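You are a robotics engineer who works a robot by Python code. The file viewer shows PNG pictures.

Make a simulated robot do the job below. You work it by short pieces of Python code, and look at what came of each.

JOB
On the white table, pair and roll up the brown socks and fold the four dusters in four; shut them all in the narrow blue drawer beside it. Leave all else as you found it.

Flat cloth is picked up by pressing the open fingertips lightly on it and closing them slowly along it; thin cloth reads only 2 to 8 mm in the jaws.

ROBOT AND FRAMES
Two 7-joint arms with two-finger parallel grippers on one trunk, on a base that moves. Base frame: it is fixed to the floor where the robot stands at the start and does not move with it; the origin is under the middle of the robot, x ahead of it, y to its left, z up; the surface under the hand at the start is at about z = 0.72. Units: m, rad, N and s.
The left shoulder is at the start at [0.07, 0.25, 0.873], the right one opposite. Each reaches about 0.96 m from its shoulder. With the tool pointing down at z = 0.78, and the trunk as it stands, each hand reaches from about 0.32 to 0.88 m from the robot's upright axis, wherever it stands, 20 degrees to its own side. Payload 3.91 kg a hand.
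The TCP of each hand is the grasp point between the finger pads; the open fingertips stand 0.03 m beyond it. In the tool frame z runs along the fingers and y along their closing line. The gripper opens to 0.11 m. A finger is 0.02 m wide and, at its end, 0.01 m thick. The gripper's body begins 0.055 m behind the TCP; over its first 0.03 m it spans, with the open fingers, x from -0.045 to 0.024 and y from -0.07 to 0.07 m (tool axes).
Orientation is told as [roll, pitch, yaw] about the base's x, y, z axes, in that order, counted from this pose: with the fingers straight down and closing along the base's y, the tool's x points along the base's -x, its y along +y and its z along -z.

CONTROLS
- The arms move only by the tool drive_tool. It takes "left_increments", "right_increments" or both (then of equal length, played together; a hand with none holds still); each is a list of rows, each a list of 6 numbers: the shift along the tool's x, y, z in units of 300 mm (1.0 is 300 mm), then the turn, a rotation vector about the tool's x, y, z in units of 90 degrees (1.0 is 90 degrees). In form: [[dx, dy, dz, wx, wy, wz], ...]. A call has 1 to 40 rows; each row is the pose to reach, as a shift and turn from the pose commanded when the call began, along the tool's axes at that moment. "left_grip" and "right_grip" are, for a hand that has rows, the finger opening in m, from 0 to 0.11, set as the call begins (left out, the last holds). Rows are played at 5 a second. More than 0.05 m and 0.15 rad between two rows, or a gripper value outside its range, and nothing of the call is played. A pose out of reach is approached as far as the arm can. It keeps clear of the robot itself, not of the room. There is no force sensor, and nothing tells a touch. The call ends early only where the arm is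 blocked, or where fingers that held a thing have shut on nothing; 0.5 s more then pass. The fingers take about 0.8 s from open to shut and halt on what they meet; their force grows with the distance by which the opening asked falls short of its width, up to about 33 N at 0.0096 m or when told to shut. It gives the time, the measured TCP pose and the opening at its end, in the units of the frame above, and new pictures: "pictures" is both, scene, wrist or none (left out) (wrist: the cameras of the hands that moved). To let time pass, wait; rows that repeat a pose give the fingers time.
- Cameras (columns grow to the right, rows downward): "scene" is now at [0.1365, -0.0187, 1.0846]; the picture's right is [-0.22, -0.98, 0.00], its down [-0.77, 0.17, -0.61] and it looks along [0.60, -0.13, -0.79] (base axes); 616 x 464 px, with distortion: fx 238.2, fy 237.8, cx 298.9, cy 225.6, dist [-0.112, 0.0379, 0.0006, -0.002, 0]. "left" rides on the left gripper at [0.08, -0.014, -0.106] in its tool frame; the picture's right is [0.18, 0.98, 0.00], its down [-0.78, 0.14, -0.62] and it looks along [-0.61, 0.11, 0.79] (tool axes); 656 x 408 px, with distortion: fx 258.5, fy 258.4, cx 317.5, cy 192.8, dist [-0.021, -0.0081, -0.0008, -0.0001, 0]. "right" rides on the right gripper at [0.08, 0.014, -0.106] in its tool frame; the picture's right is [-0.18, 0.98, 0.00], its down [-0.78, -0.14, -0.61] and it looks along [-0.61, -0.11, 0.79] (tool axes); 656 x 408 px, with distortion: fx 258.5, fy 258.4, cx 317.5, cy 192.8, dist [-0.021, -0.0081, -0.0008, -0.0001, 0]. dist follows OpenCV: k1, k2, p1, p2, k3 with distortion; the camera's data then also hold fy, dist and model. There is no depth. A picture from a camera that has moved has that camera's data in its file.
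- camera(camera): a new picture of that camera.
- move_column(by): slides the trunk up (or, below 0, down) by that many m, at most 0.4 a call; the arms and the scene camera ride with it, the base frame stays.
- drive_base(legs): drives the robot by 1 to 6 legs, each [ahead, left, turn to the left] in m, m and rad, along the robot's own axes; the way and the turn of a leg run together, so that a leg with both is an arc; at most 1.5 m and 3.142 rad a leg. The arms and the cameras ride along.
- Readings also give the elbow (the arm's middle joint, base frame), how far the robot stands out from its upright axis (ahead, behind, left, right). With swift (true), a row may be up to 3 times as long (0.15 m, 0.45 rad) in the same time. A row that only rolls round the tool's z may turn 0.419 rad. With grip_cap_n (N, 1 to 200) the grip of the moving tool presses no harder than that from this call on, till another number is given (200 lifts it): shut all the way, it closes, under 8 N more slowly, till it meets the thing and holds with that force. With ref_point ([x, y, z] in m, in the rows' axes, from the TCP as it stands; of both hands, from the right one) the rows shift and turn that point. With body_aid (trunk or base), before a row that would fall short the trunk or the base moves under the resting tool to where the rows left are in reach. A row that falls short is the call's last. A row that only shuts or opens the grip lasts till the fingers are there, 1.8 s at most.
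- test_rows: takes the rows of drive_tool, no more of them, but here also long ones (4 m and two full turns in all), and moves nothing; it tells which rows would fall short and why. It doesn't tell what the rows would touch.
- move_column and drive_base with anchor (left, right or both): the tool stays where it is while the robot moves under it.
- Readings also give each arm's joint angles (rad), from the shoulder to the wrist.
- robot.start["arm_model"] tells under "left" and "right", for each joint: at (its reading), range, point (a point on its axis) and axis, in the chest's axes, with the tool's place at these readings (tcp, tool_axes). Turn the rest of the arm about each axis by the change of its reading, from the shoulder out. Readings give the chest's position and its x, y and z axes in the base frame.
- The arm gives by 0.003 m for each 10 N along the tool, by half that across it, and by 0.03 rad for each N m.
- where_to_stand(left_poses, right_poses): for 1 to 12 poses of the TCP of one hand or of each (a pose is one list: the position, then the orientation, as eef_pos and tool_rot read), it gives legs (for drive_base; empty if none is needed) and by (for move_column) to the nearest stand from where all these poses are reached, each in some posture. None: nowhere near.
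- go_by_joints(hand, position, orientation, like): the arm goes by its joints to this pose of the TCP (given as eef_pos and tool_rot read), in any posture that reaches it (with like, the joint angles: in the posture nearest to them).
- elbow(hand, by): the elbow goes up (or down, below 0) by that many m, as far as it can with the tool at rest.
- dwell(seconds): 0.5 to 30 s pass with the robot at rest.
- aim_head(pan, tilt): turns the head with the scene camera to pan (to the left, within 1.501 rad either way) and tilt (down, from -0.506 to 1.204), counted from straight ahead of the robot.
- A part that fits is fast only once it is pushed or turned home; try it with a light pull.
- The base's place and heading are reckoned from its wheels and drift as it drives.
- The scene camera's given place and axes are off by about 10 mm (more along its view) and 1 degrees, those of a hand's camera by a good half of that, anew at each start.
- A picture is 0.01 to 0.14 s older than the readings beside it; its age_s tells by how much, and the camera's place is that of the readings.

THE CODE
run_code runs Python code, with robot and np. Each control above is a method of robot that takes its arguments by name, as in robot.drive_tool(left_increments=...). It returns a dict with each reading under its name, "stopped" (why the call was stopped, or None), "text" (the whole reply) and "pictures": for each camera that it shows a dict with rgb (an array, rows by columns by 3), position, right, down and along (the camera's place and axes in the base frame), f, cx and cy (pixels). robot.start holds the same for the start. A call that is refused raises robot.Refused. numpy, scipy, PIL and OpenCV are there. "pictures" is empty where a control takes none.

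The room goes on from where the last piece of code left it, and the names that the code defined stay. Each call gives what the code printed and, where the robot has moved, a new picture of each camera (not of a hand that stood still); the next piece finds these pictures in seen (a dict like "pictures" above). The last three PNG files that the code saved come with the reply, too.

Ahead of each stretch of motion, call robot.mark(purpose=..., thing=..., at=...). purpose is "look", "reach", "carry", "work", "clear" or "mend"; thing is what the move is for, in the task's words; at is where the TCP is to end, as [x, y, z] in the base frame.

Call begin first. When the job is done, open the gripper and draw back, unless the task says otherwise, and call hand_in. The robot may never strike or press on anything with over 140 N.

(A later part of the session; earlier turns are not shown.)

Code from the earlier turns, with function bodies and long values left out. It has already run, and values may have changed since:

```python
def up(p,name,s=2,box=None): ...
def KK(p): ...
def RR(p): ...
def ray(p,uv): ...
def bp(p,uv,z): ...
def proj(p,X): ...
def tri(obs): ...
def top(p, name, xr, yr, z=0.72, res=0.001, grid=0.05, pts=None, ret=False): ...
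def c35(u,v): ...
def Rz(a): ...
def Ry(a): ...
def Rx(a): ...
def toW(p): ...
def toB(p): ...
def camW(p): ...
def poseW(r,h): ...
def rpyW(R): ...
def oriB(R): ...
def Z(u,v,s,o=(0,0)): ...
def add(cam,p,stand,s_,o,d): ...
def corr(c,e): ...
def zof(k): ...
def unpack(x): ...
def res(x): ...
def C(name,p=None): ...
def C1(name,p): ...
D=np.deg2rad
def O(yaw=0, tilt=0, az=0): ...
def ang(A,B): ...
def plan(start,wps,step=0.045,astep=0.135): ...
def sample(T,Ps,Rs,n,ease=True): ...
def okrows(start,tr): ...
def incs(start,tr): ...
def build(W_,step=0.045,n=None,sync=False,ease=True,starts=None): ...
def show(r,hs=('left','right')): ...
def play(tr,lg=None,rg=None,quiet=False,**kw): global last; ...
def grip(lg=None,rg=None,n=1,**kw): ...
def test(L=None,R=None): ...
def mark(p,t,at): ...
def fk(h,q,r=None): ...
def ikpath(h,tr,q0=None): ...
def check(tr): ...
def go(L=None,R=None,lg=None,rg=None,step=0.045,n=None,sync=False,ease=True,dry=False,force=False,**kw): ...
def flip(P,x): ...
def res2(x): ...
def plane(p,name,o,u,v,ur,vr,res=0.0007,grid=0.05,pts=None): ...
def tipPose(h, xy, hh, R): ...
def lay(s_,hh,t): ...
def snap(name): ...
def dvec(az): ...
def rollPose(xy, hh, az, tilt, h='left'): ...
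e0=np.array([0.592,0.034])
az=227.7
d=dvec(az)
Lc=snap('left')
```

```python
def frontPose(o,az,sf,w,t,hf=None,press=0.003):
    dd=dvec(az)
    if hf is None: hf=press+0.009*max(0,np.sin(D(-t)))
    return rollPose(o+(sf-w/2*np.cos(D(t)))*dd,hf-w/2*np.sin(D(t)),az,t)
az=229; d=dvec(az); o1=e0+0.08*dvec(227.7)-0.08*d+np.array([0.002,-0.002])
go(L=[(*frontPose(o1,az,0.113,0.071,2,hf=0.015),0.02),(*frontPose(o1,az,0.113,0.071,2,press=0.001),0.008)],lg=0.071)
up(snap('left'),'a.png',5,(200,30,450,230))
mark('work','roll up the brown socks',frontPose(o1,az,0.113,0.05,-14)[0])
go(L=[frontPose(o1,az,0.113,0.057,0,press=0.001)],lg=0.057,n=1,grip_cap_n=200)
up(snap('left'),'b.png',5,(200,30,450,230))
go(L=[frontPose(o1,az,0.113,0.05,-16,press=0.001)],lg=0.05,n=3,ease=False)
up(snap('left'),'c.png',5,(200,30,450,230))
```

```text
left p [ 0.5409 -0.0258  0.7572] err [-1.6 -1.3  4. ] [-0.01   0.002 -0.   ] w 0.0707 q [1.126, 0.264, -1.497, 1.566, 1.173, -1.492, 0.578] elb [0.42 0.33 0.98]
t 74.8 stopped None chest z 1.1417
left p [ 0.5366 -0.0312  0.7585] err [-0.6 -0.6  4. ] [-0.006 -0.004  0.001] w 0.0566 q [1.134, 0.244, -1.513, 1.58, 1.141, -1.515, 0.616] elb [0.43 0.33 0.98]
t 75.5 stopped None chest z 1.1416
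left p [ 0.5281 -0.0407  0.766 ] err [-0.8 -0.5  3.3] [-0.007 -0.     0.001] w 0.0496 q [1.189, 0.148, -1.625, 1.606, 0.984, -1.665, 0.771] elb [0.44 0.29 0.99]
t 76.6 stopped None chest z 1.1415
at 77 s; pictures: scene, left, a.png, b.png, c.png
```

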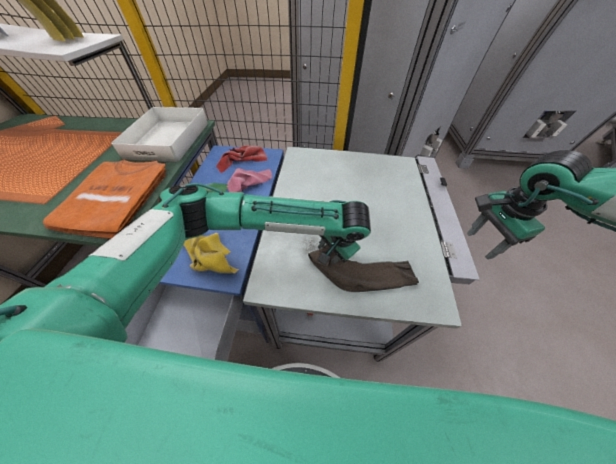

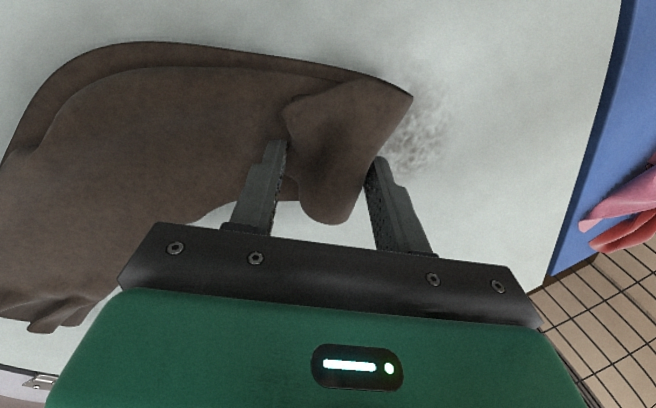

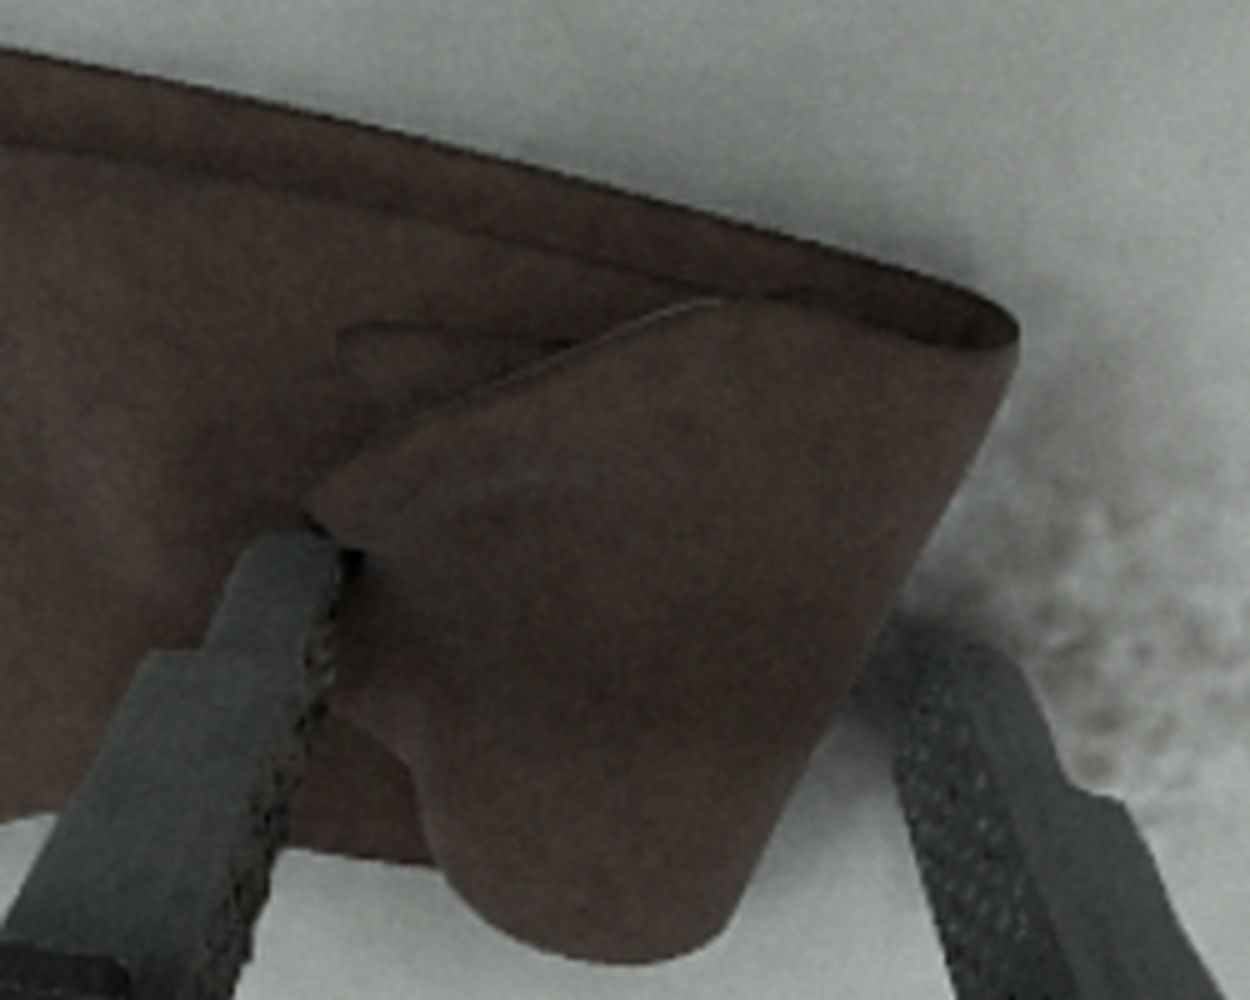

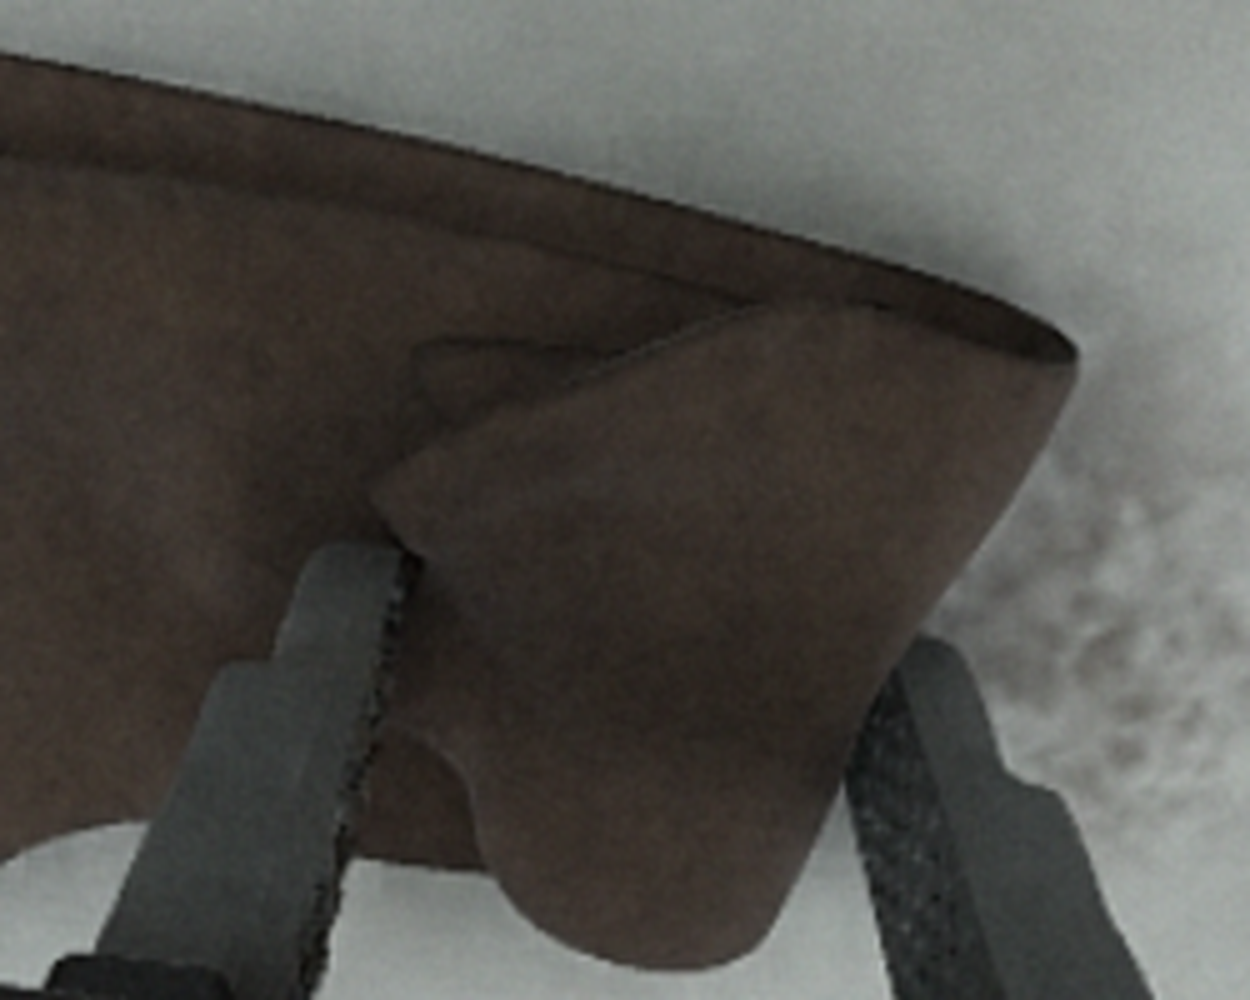

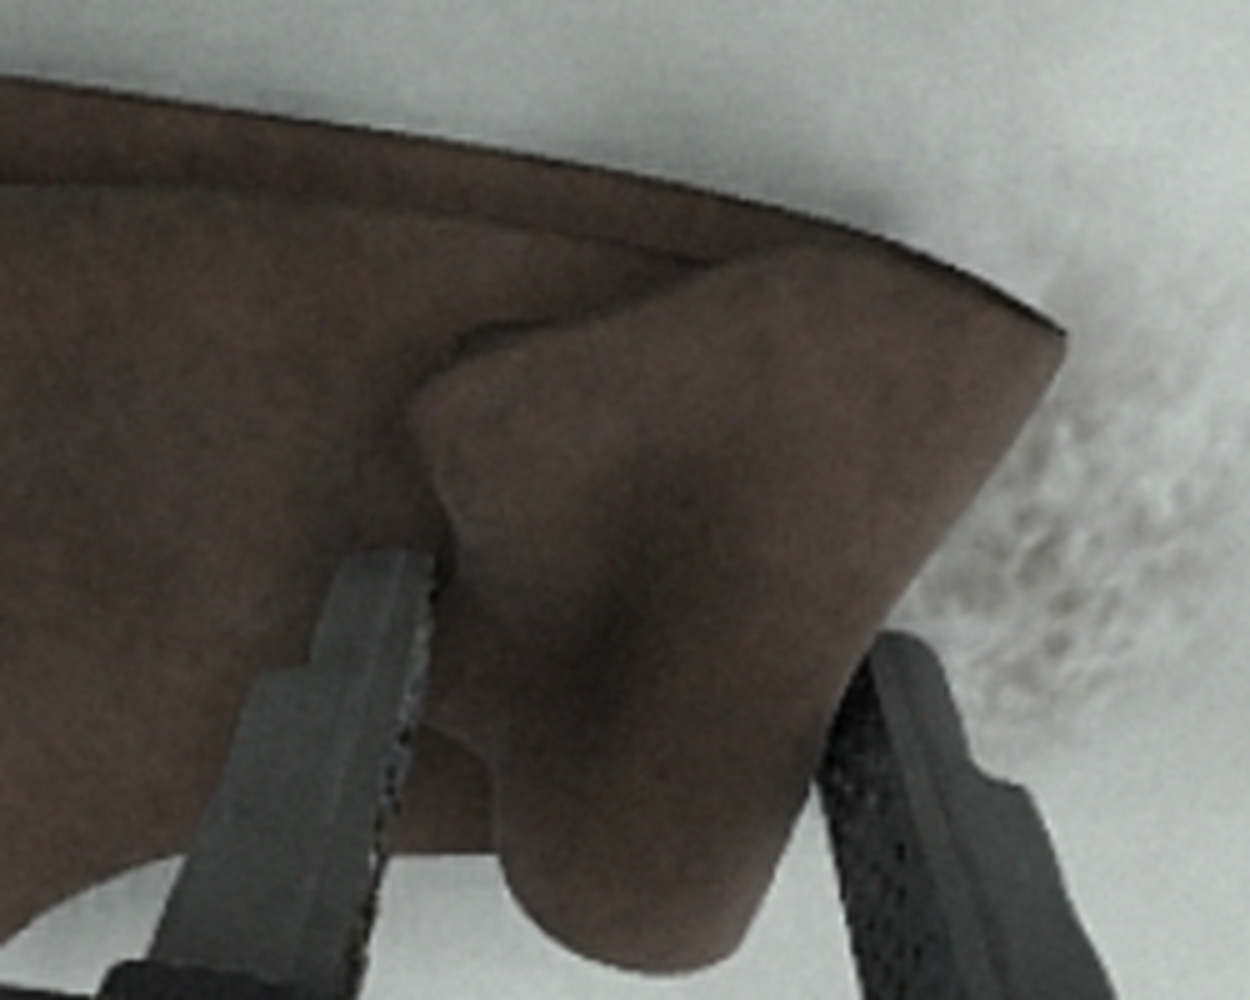

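```python
go(L=[frontPose(o1,az,0.113,0.044,-31,press=0.002)],lg=0.044,n=3,ease=False)
up(snap('left'),'a.png',5,(200,30,450,230))
go(L=[frontPose(o1,az,0.113,0.038,-45,press=0.002)],lg=0.038,n=3,ease=False)
up(snap('left'),'b.png',5,(200,30,450,230)); up(snap('scene'),'c.png',8,(280,205,440,310))
```

```text
left p [ 0.5197 -0.0505  0.7696] err [-1.  -1.   2.4] [-0.003 -0.004  0.001] w 0.044 q [1.234, 0.033, -1.751, 1.585, 0.881, -1.815, 0.887] elb [0.45 0.24 1.01]
t 77.6 stopped None chest z 1.1414
left p [ 0.5119 -0.0585  0.7688] err [-1.5 -0.6  2.3] [-0.003 -0.003 -0.001] w 0.0377 q [1.374, -0.127, -2.004, 1.525, 0.976, -1.843, 1.051] elb [0.46 0.18 1.06]
t 78.9 stopped None chest z 1.1412
at 79 s; pictures: scene, left, a.png, b.png, c.png
```

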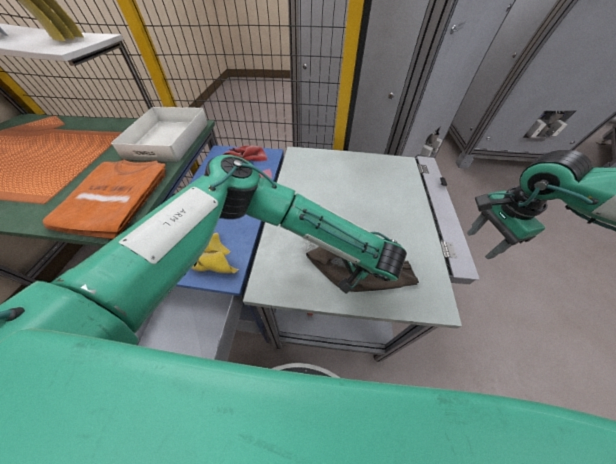

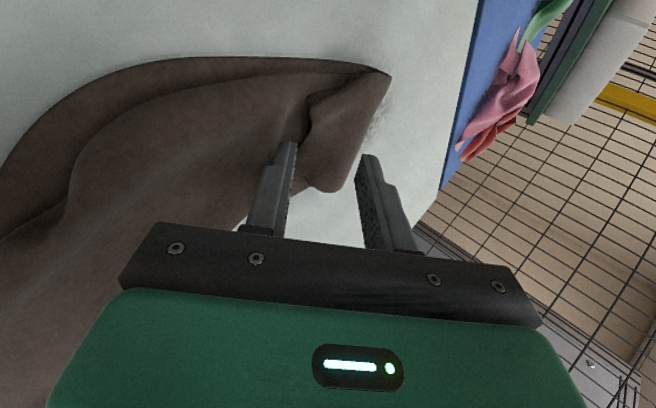

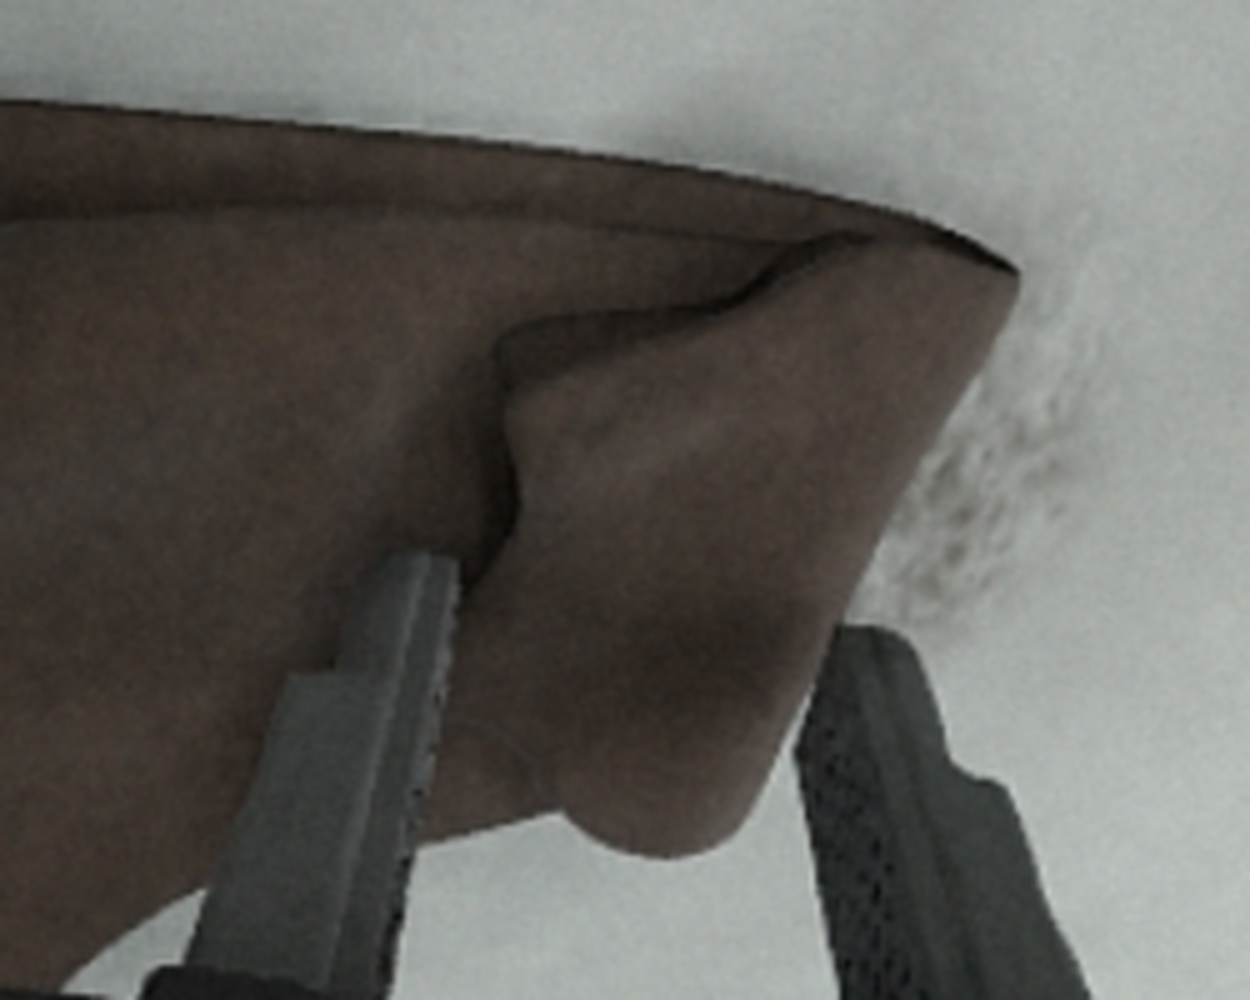

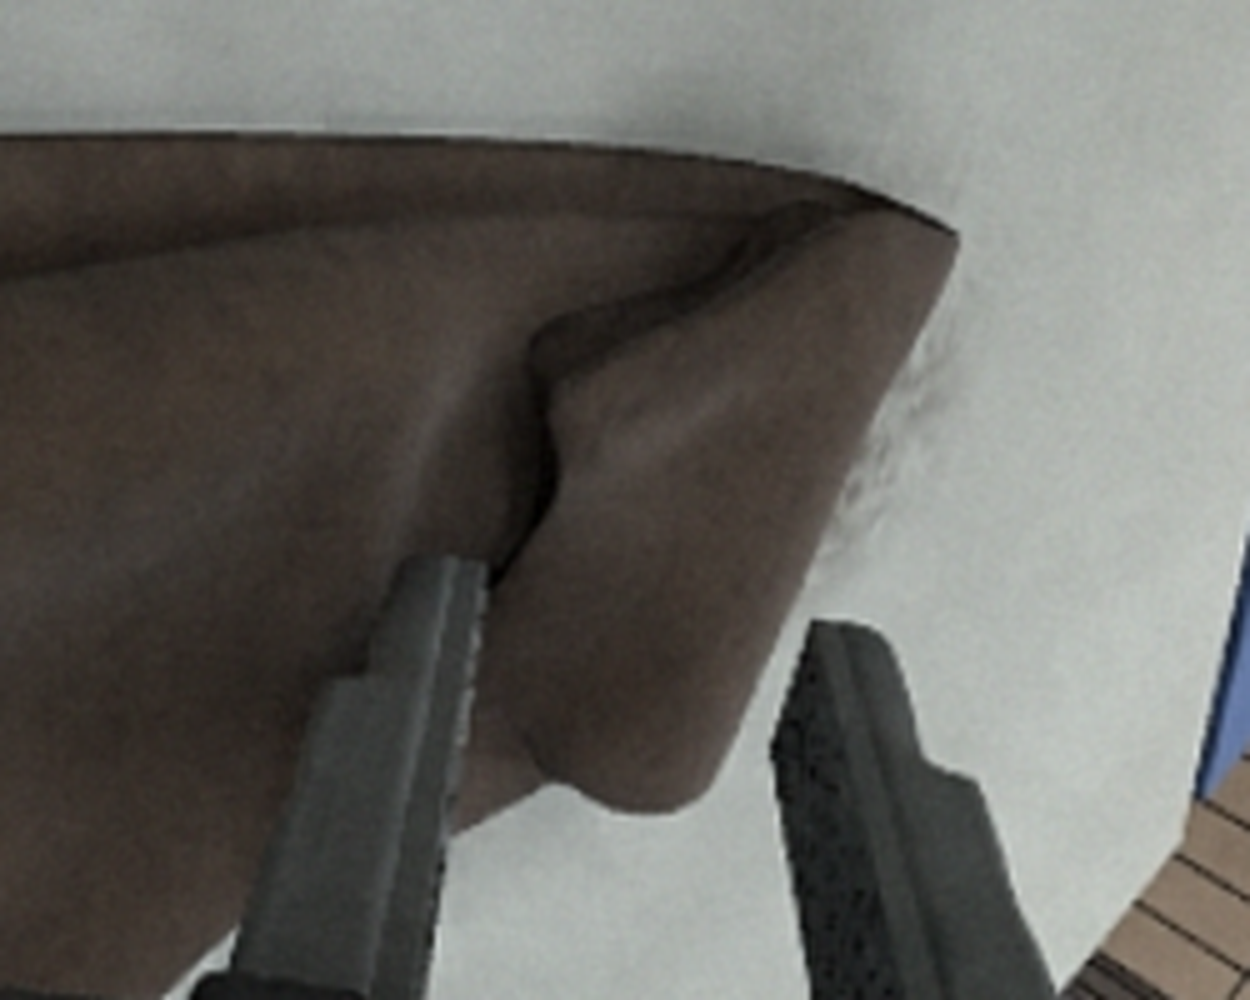

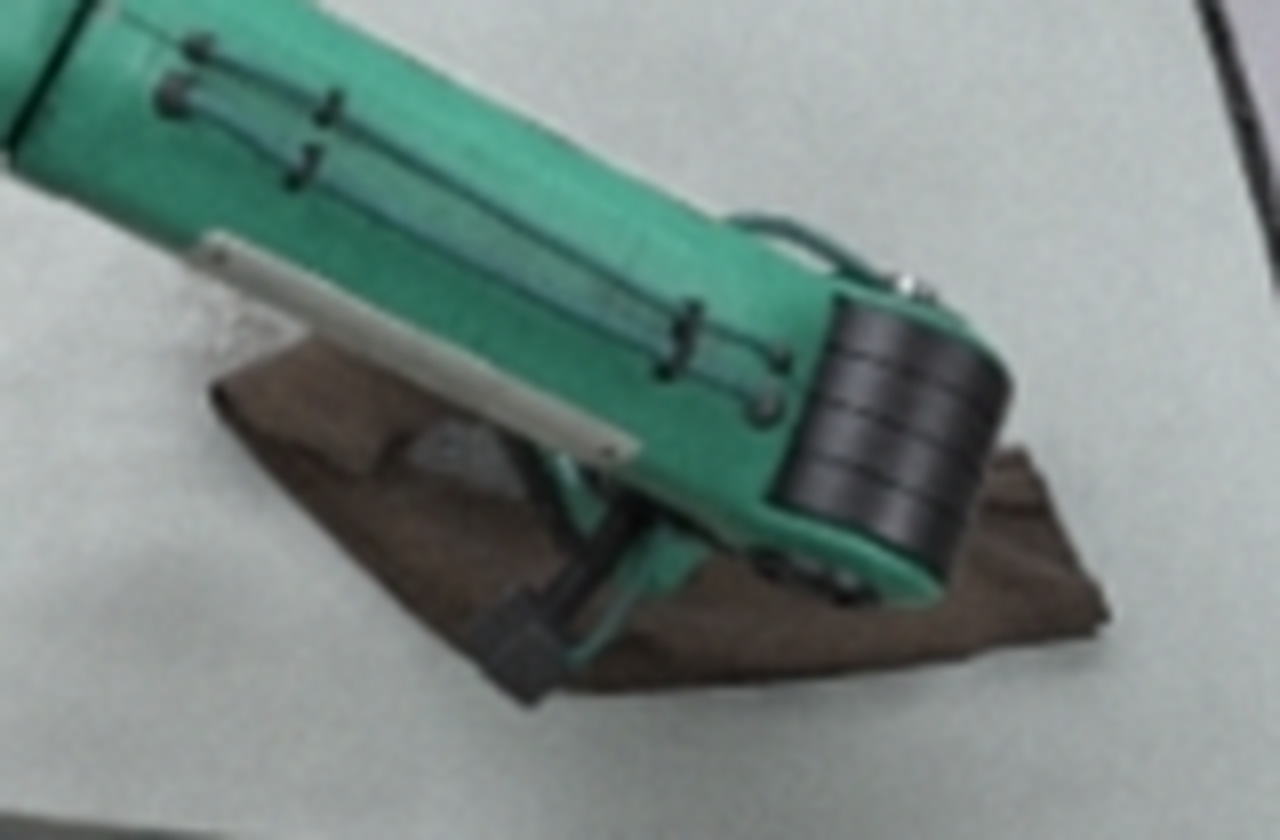

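```python
mark('mend','roll up the brown socks',frontPose(o1,az,0.09,0.044,8,hf=0.03)[0])
go(L=[frontPose(o1,az,0.116,0.044,-38,hf=0.025),frontPose(o1,az,0.10,0.044,-10,hf=0.038),frontPose(o1,az,0.09,0.044,8,hf=0.03)],lg=0.044,step=0.02)
Lc=snap('left'); up(Lc,'b.png',4,(150,0,450,220)); top(Lc,'a.png',(0.44,0.66),(-0.12,0.1),z=0.733,res=0.0003,grid=0.02,pts=[o1+k*0.02*d for k in range(7)])
```

```text
left p [ 0.5495 -0.0153  0.7813] err [-1.1 -0.2  1.2] [-0.004 -0.002 -0.003] w 0.044 q [1.257, 0.312, -1.599, 1.567, 1.388, -1.368, 0.541] elb [0.44 0.35 1.02]
t 80.8 stopped None chest z 1.1429
at 81 s; pictures: scene, left, b.png, a.png
```

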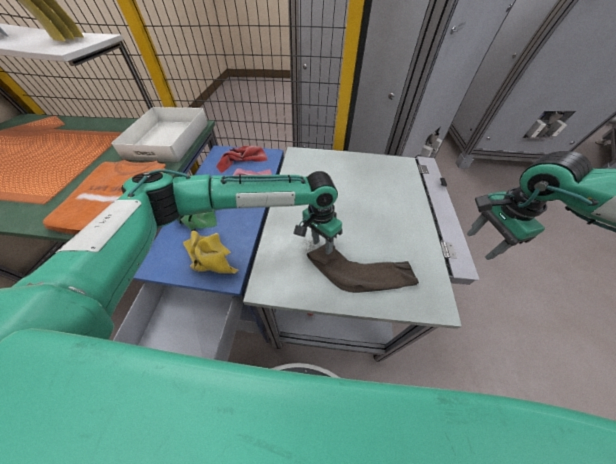

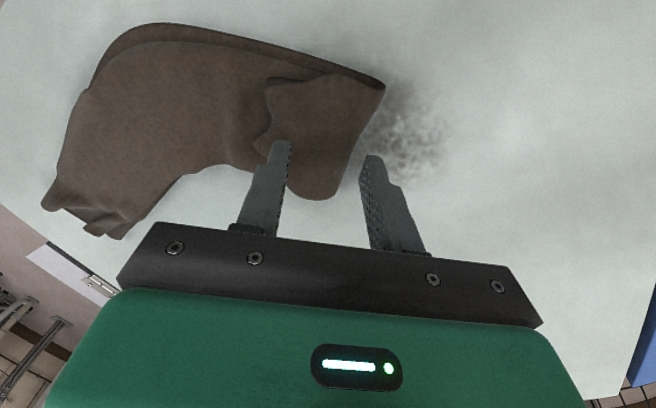

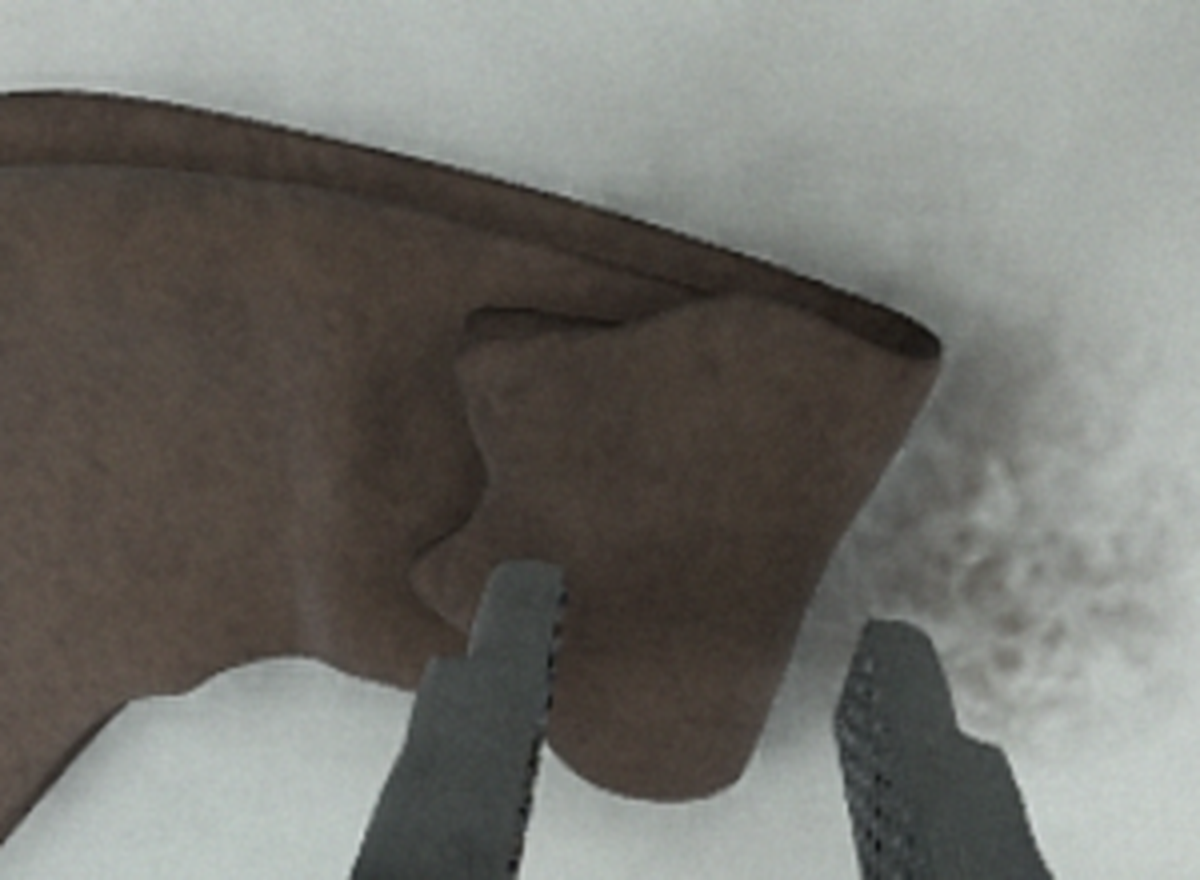

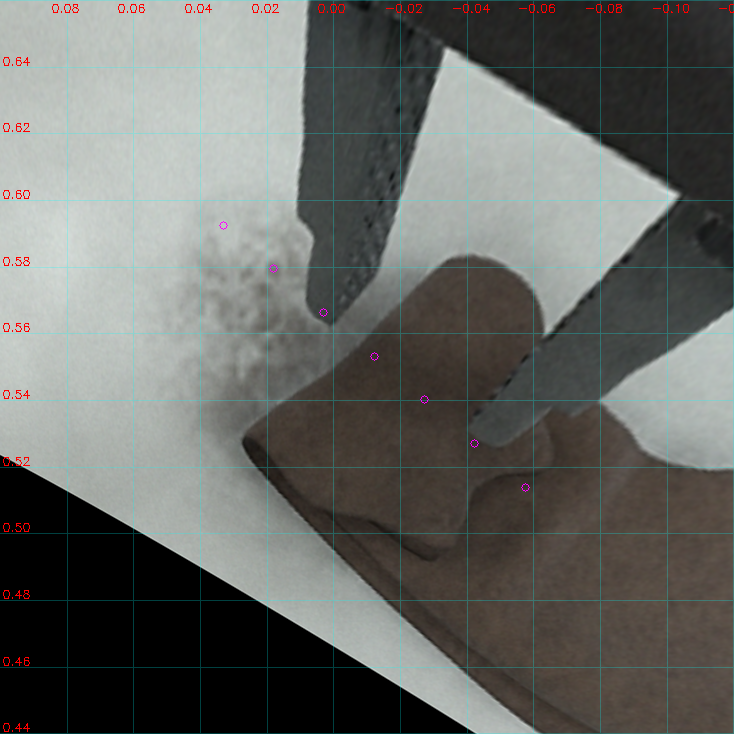

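```python
mark('reach','the start of the sock roll',frontPose(o1,az,0.09,0.042,8,hf=0.005)[0])
go(L=[frontPose(o1,az,0.091,0.042,8,hf=0.005)],lg=0.042,step=0.01)
go(L=[frontPose(o1,az,0.082,0.024,14,hf=0.0055)],lg=0.024,n=1,grip_cap_n=20)
up(snap('left'),'a.png',5,(200,30,450,230))
go(L=[frontPose(o1,az,0.074,0.008,22,hf=0.0055)],lg=0.010,n=2,ease=False)
grip(lg=0.0)
up(snap('left'),'b.png',5,(200,30,450,230))
```

```text
left p [ 0.548  -0.0179  0.758 ] err [-1.3 -1.3  2.7] [-0.004 -0.002 -0.003] w 0.0411 q [1.223, 0.3, -1.613, 1.539, 1.36, -1.342, 0.529] elb [0.44 0.35 1.01]
t 82.1 stopped None chest z 1.1429
left p [ 0.5498 -0.0157  0.7575] err [-1.4 -1.3  2.3] [-0.     0.    -0.003] w 0.0229 q [1.204, 0.321, -1.583, 1.508, 1.449, -1.309, 0.449] elb [0.43 0.36 1.01]
t 83.0 stopped None chest z 1.1429
left p [ 0.5526 -0.012   0.7577] err [-1.3 -0.6  2.4] [-0.005 -0.001 -0.005] w 0.01 q [1.161, 0.349, -1.522, 1.464, 1.562, -1.292, 0.332] elb [0.42 0.37 0.99]
t 83.7 stopped None chest z 1.1429
left p [ 0.5527 -0.0117  0.7576] err [-1.2 -0.3  2.3] [-0.006  0.    -0.003] w 0.0074 q [1.161, 0.351, -1.52, 1.463, 1.562, -1.292, 0.332] elb [0.42 0.37 0.99]
t 84.8 stopped None chest z 1.1429
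at 85 s; pictures: scene, left, a.png, b.png
```

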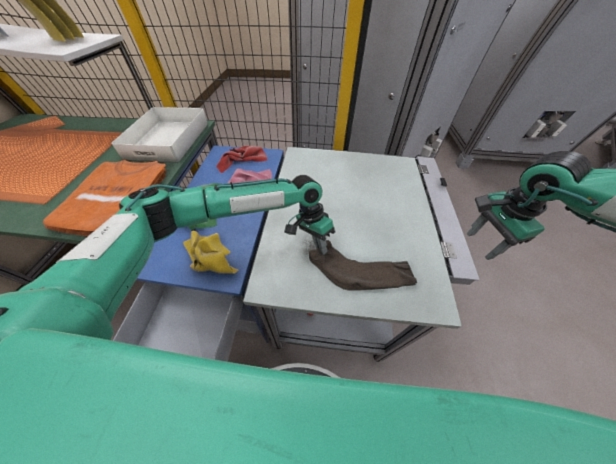

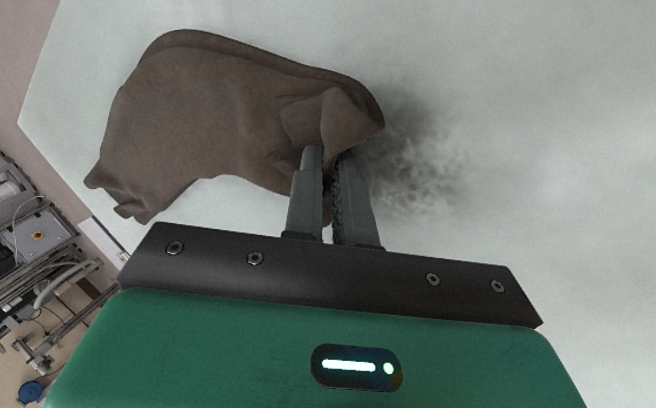

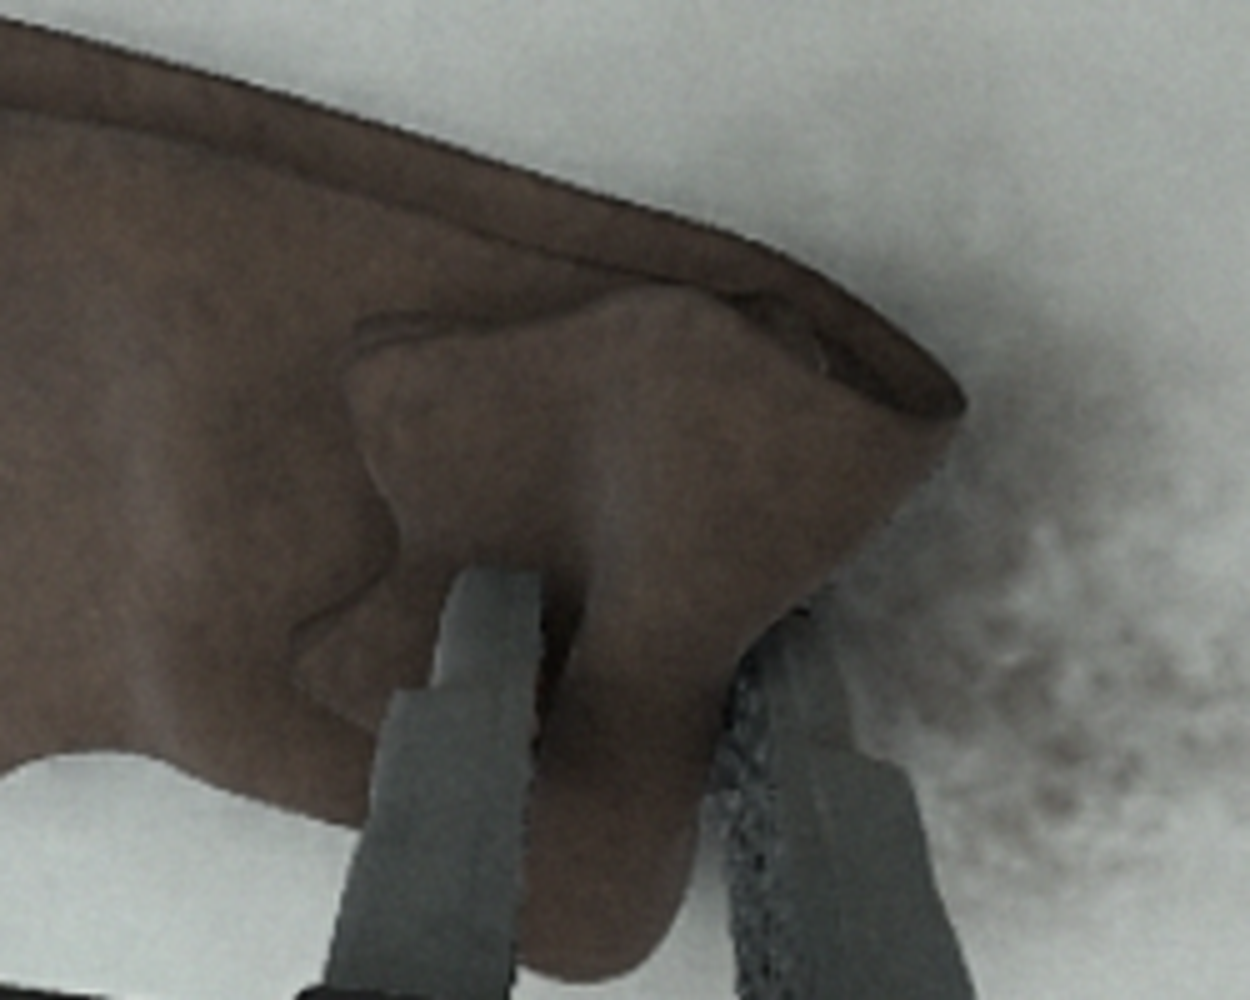

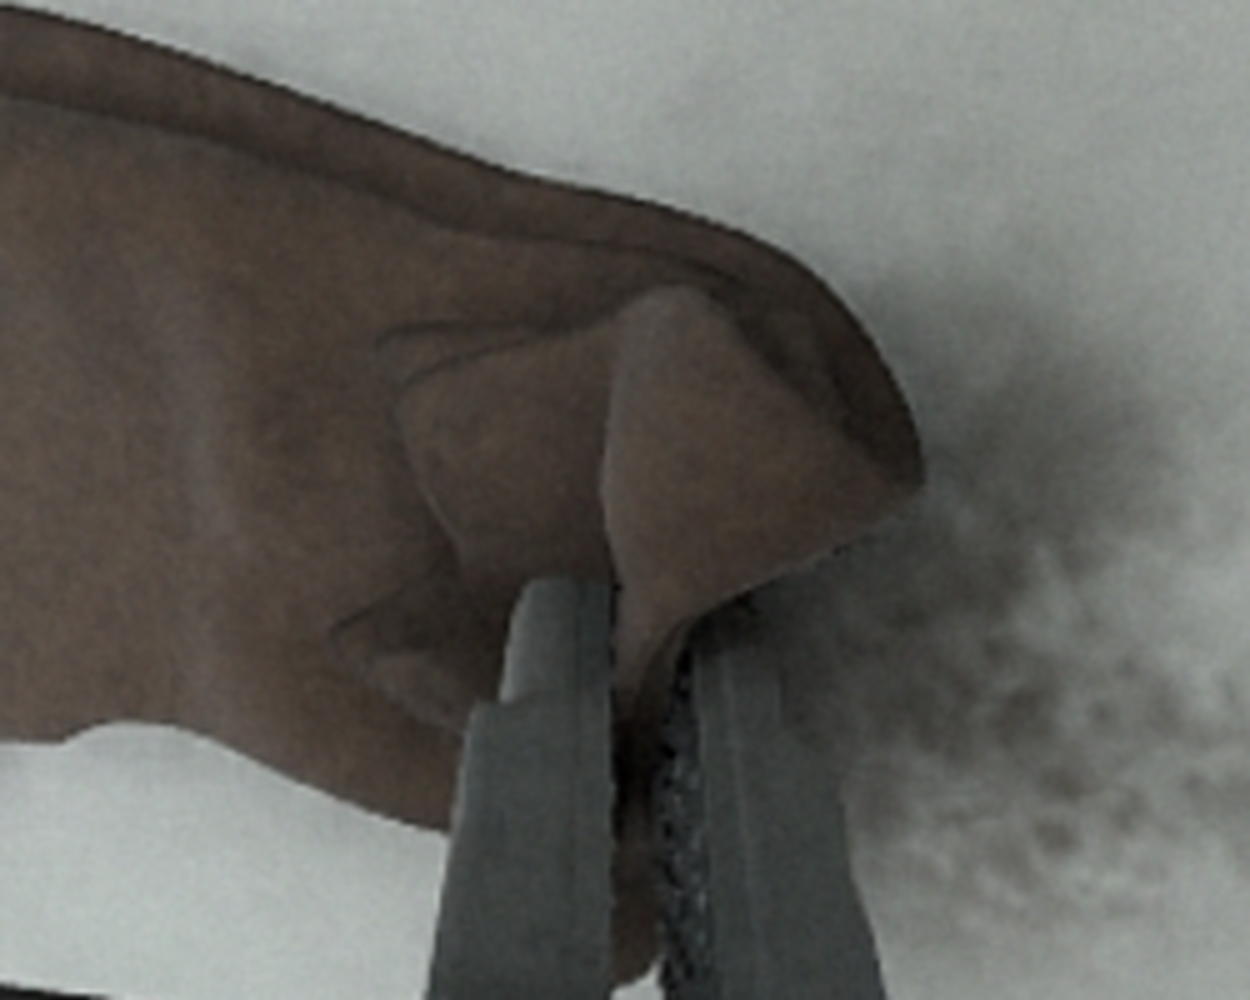

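```python
def P_(s_,h_,t): return rollPose(o1+s_*d,h_,az,t)
mark('work','roll up the brown socks',P_(0.142,0.02,-40)[0])
go(L=[P_(0.074,0.024,12),P_(0.093,0.042,-10),P_(0.12,0.034,-30),P_(0.142,0.020,-40)],step=0.012)
up(snap('left'),'a.png',5,(200,30,450,230)); up(snap('scene'),'c.png',8,(280,205,440,310))
```

```text
left p [ 0.4855 -0.0894  0.7677] err [-1.3 -0.9  1.2] [-0.004 -0.001 -0.001] w 0.007 q [1.351, -0.168, -1.965, 1.522, 1.018, -1.826, 1.075] elb [0.45 0.16 1.05]
t 87.6 stopped None chest z 1.1424
at 89 s; pictures: scene, left, a.png, c.png
```

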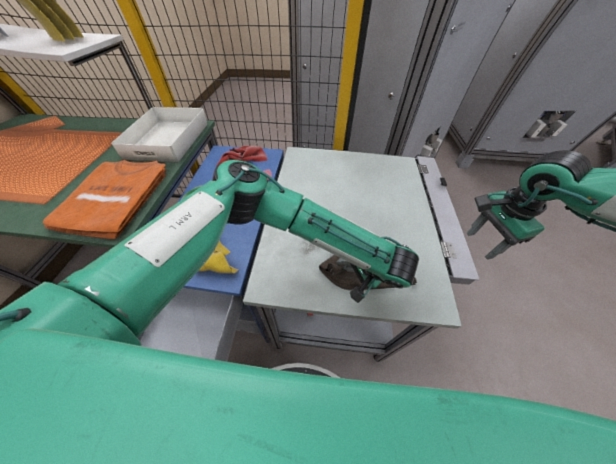

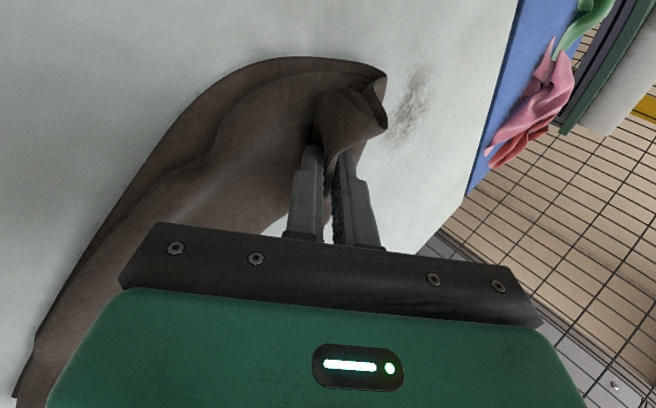

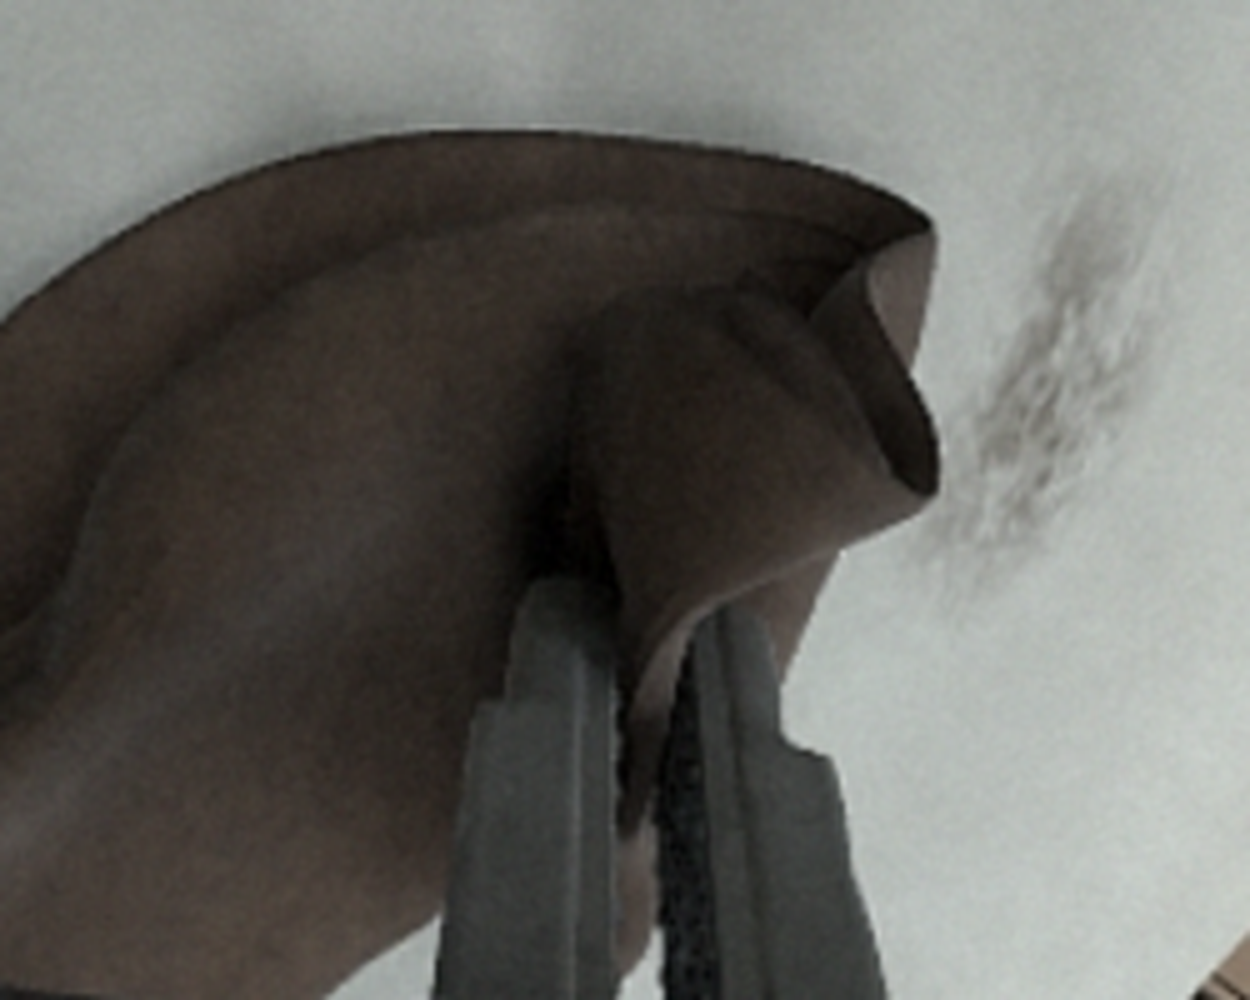

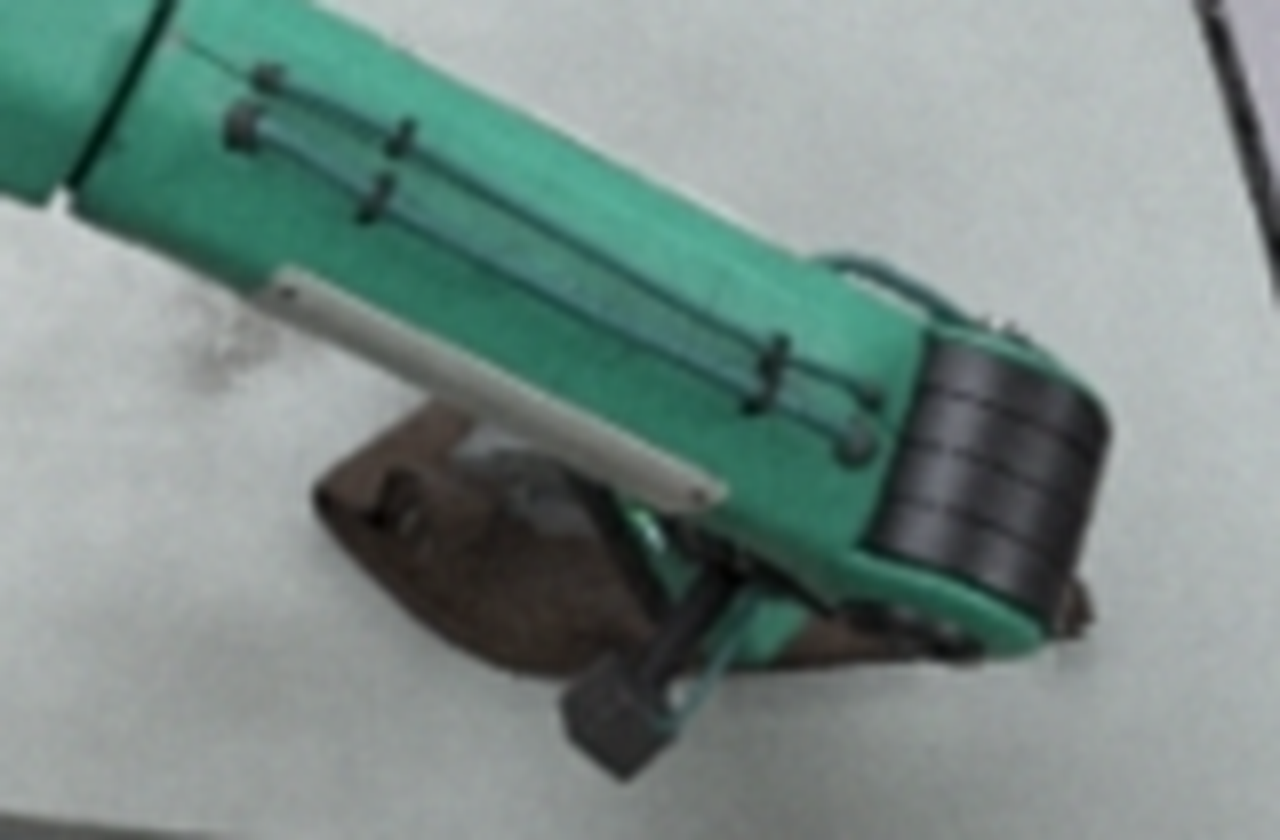

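```python
go(L=[P_(0.150,0.028,-40)],lg=0.022,n=2,quiet=True,grip_cap_n=200)
mark('reach','the sock roll',P_(0.125,0.05,8)[0])
r=go(L=[P_(0.165,0.05,-32),P_(0.15,0.065,-10),P_(0.125,0.055,8)],lg=0.045,step=0.025)
Lc=snap('left'); up(Lc,'b.png',4,(150,0,450,220)); top(Lc,'a.png',(0.40,0.62),(-0.2,0.04),z=0.738,res=0.0003,grid=0.02,pts=[o1+k*0.02*d for k in range(12)])
up(snap('scene'),'c.png',8,(280,205,440,310))
```

```text
left p [ 0.512  -0.0587  0.8099] err [-1.4 -0.7  1.7] [-0.003  0.     0.004] w 0.0451 q [1.265, 0.243, -1.567, 1.642, 1.375, -1.429, 0.684] elb [0.45 0.32 1.02]
t 91.6 stopped None chest z 1.1412
at 92 s; pictures: scene, left, b.png, a.png, c.png
```

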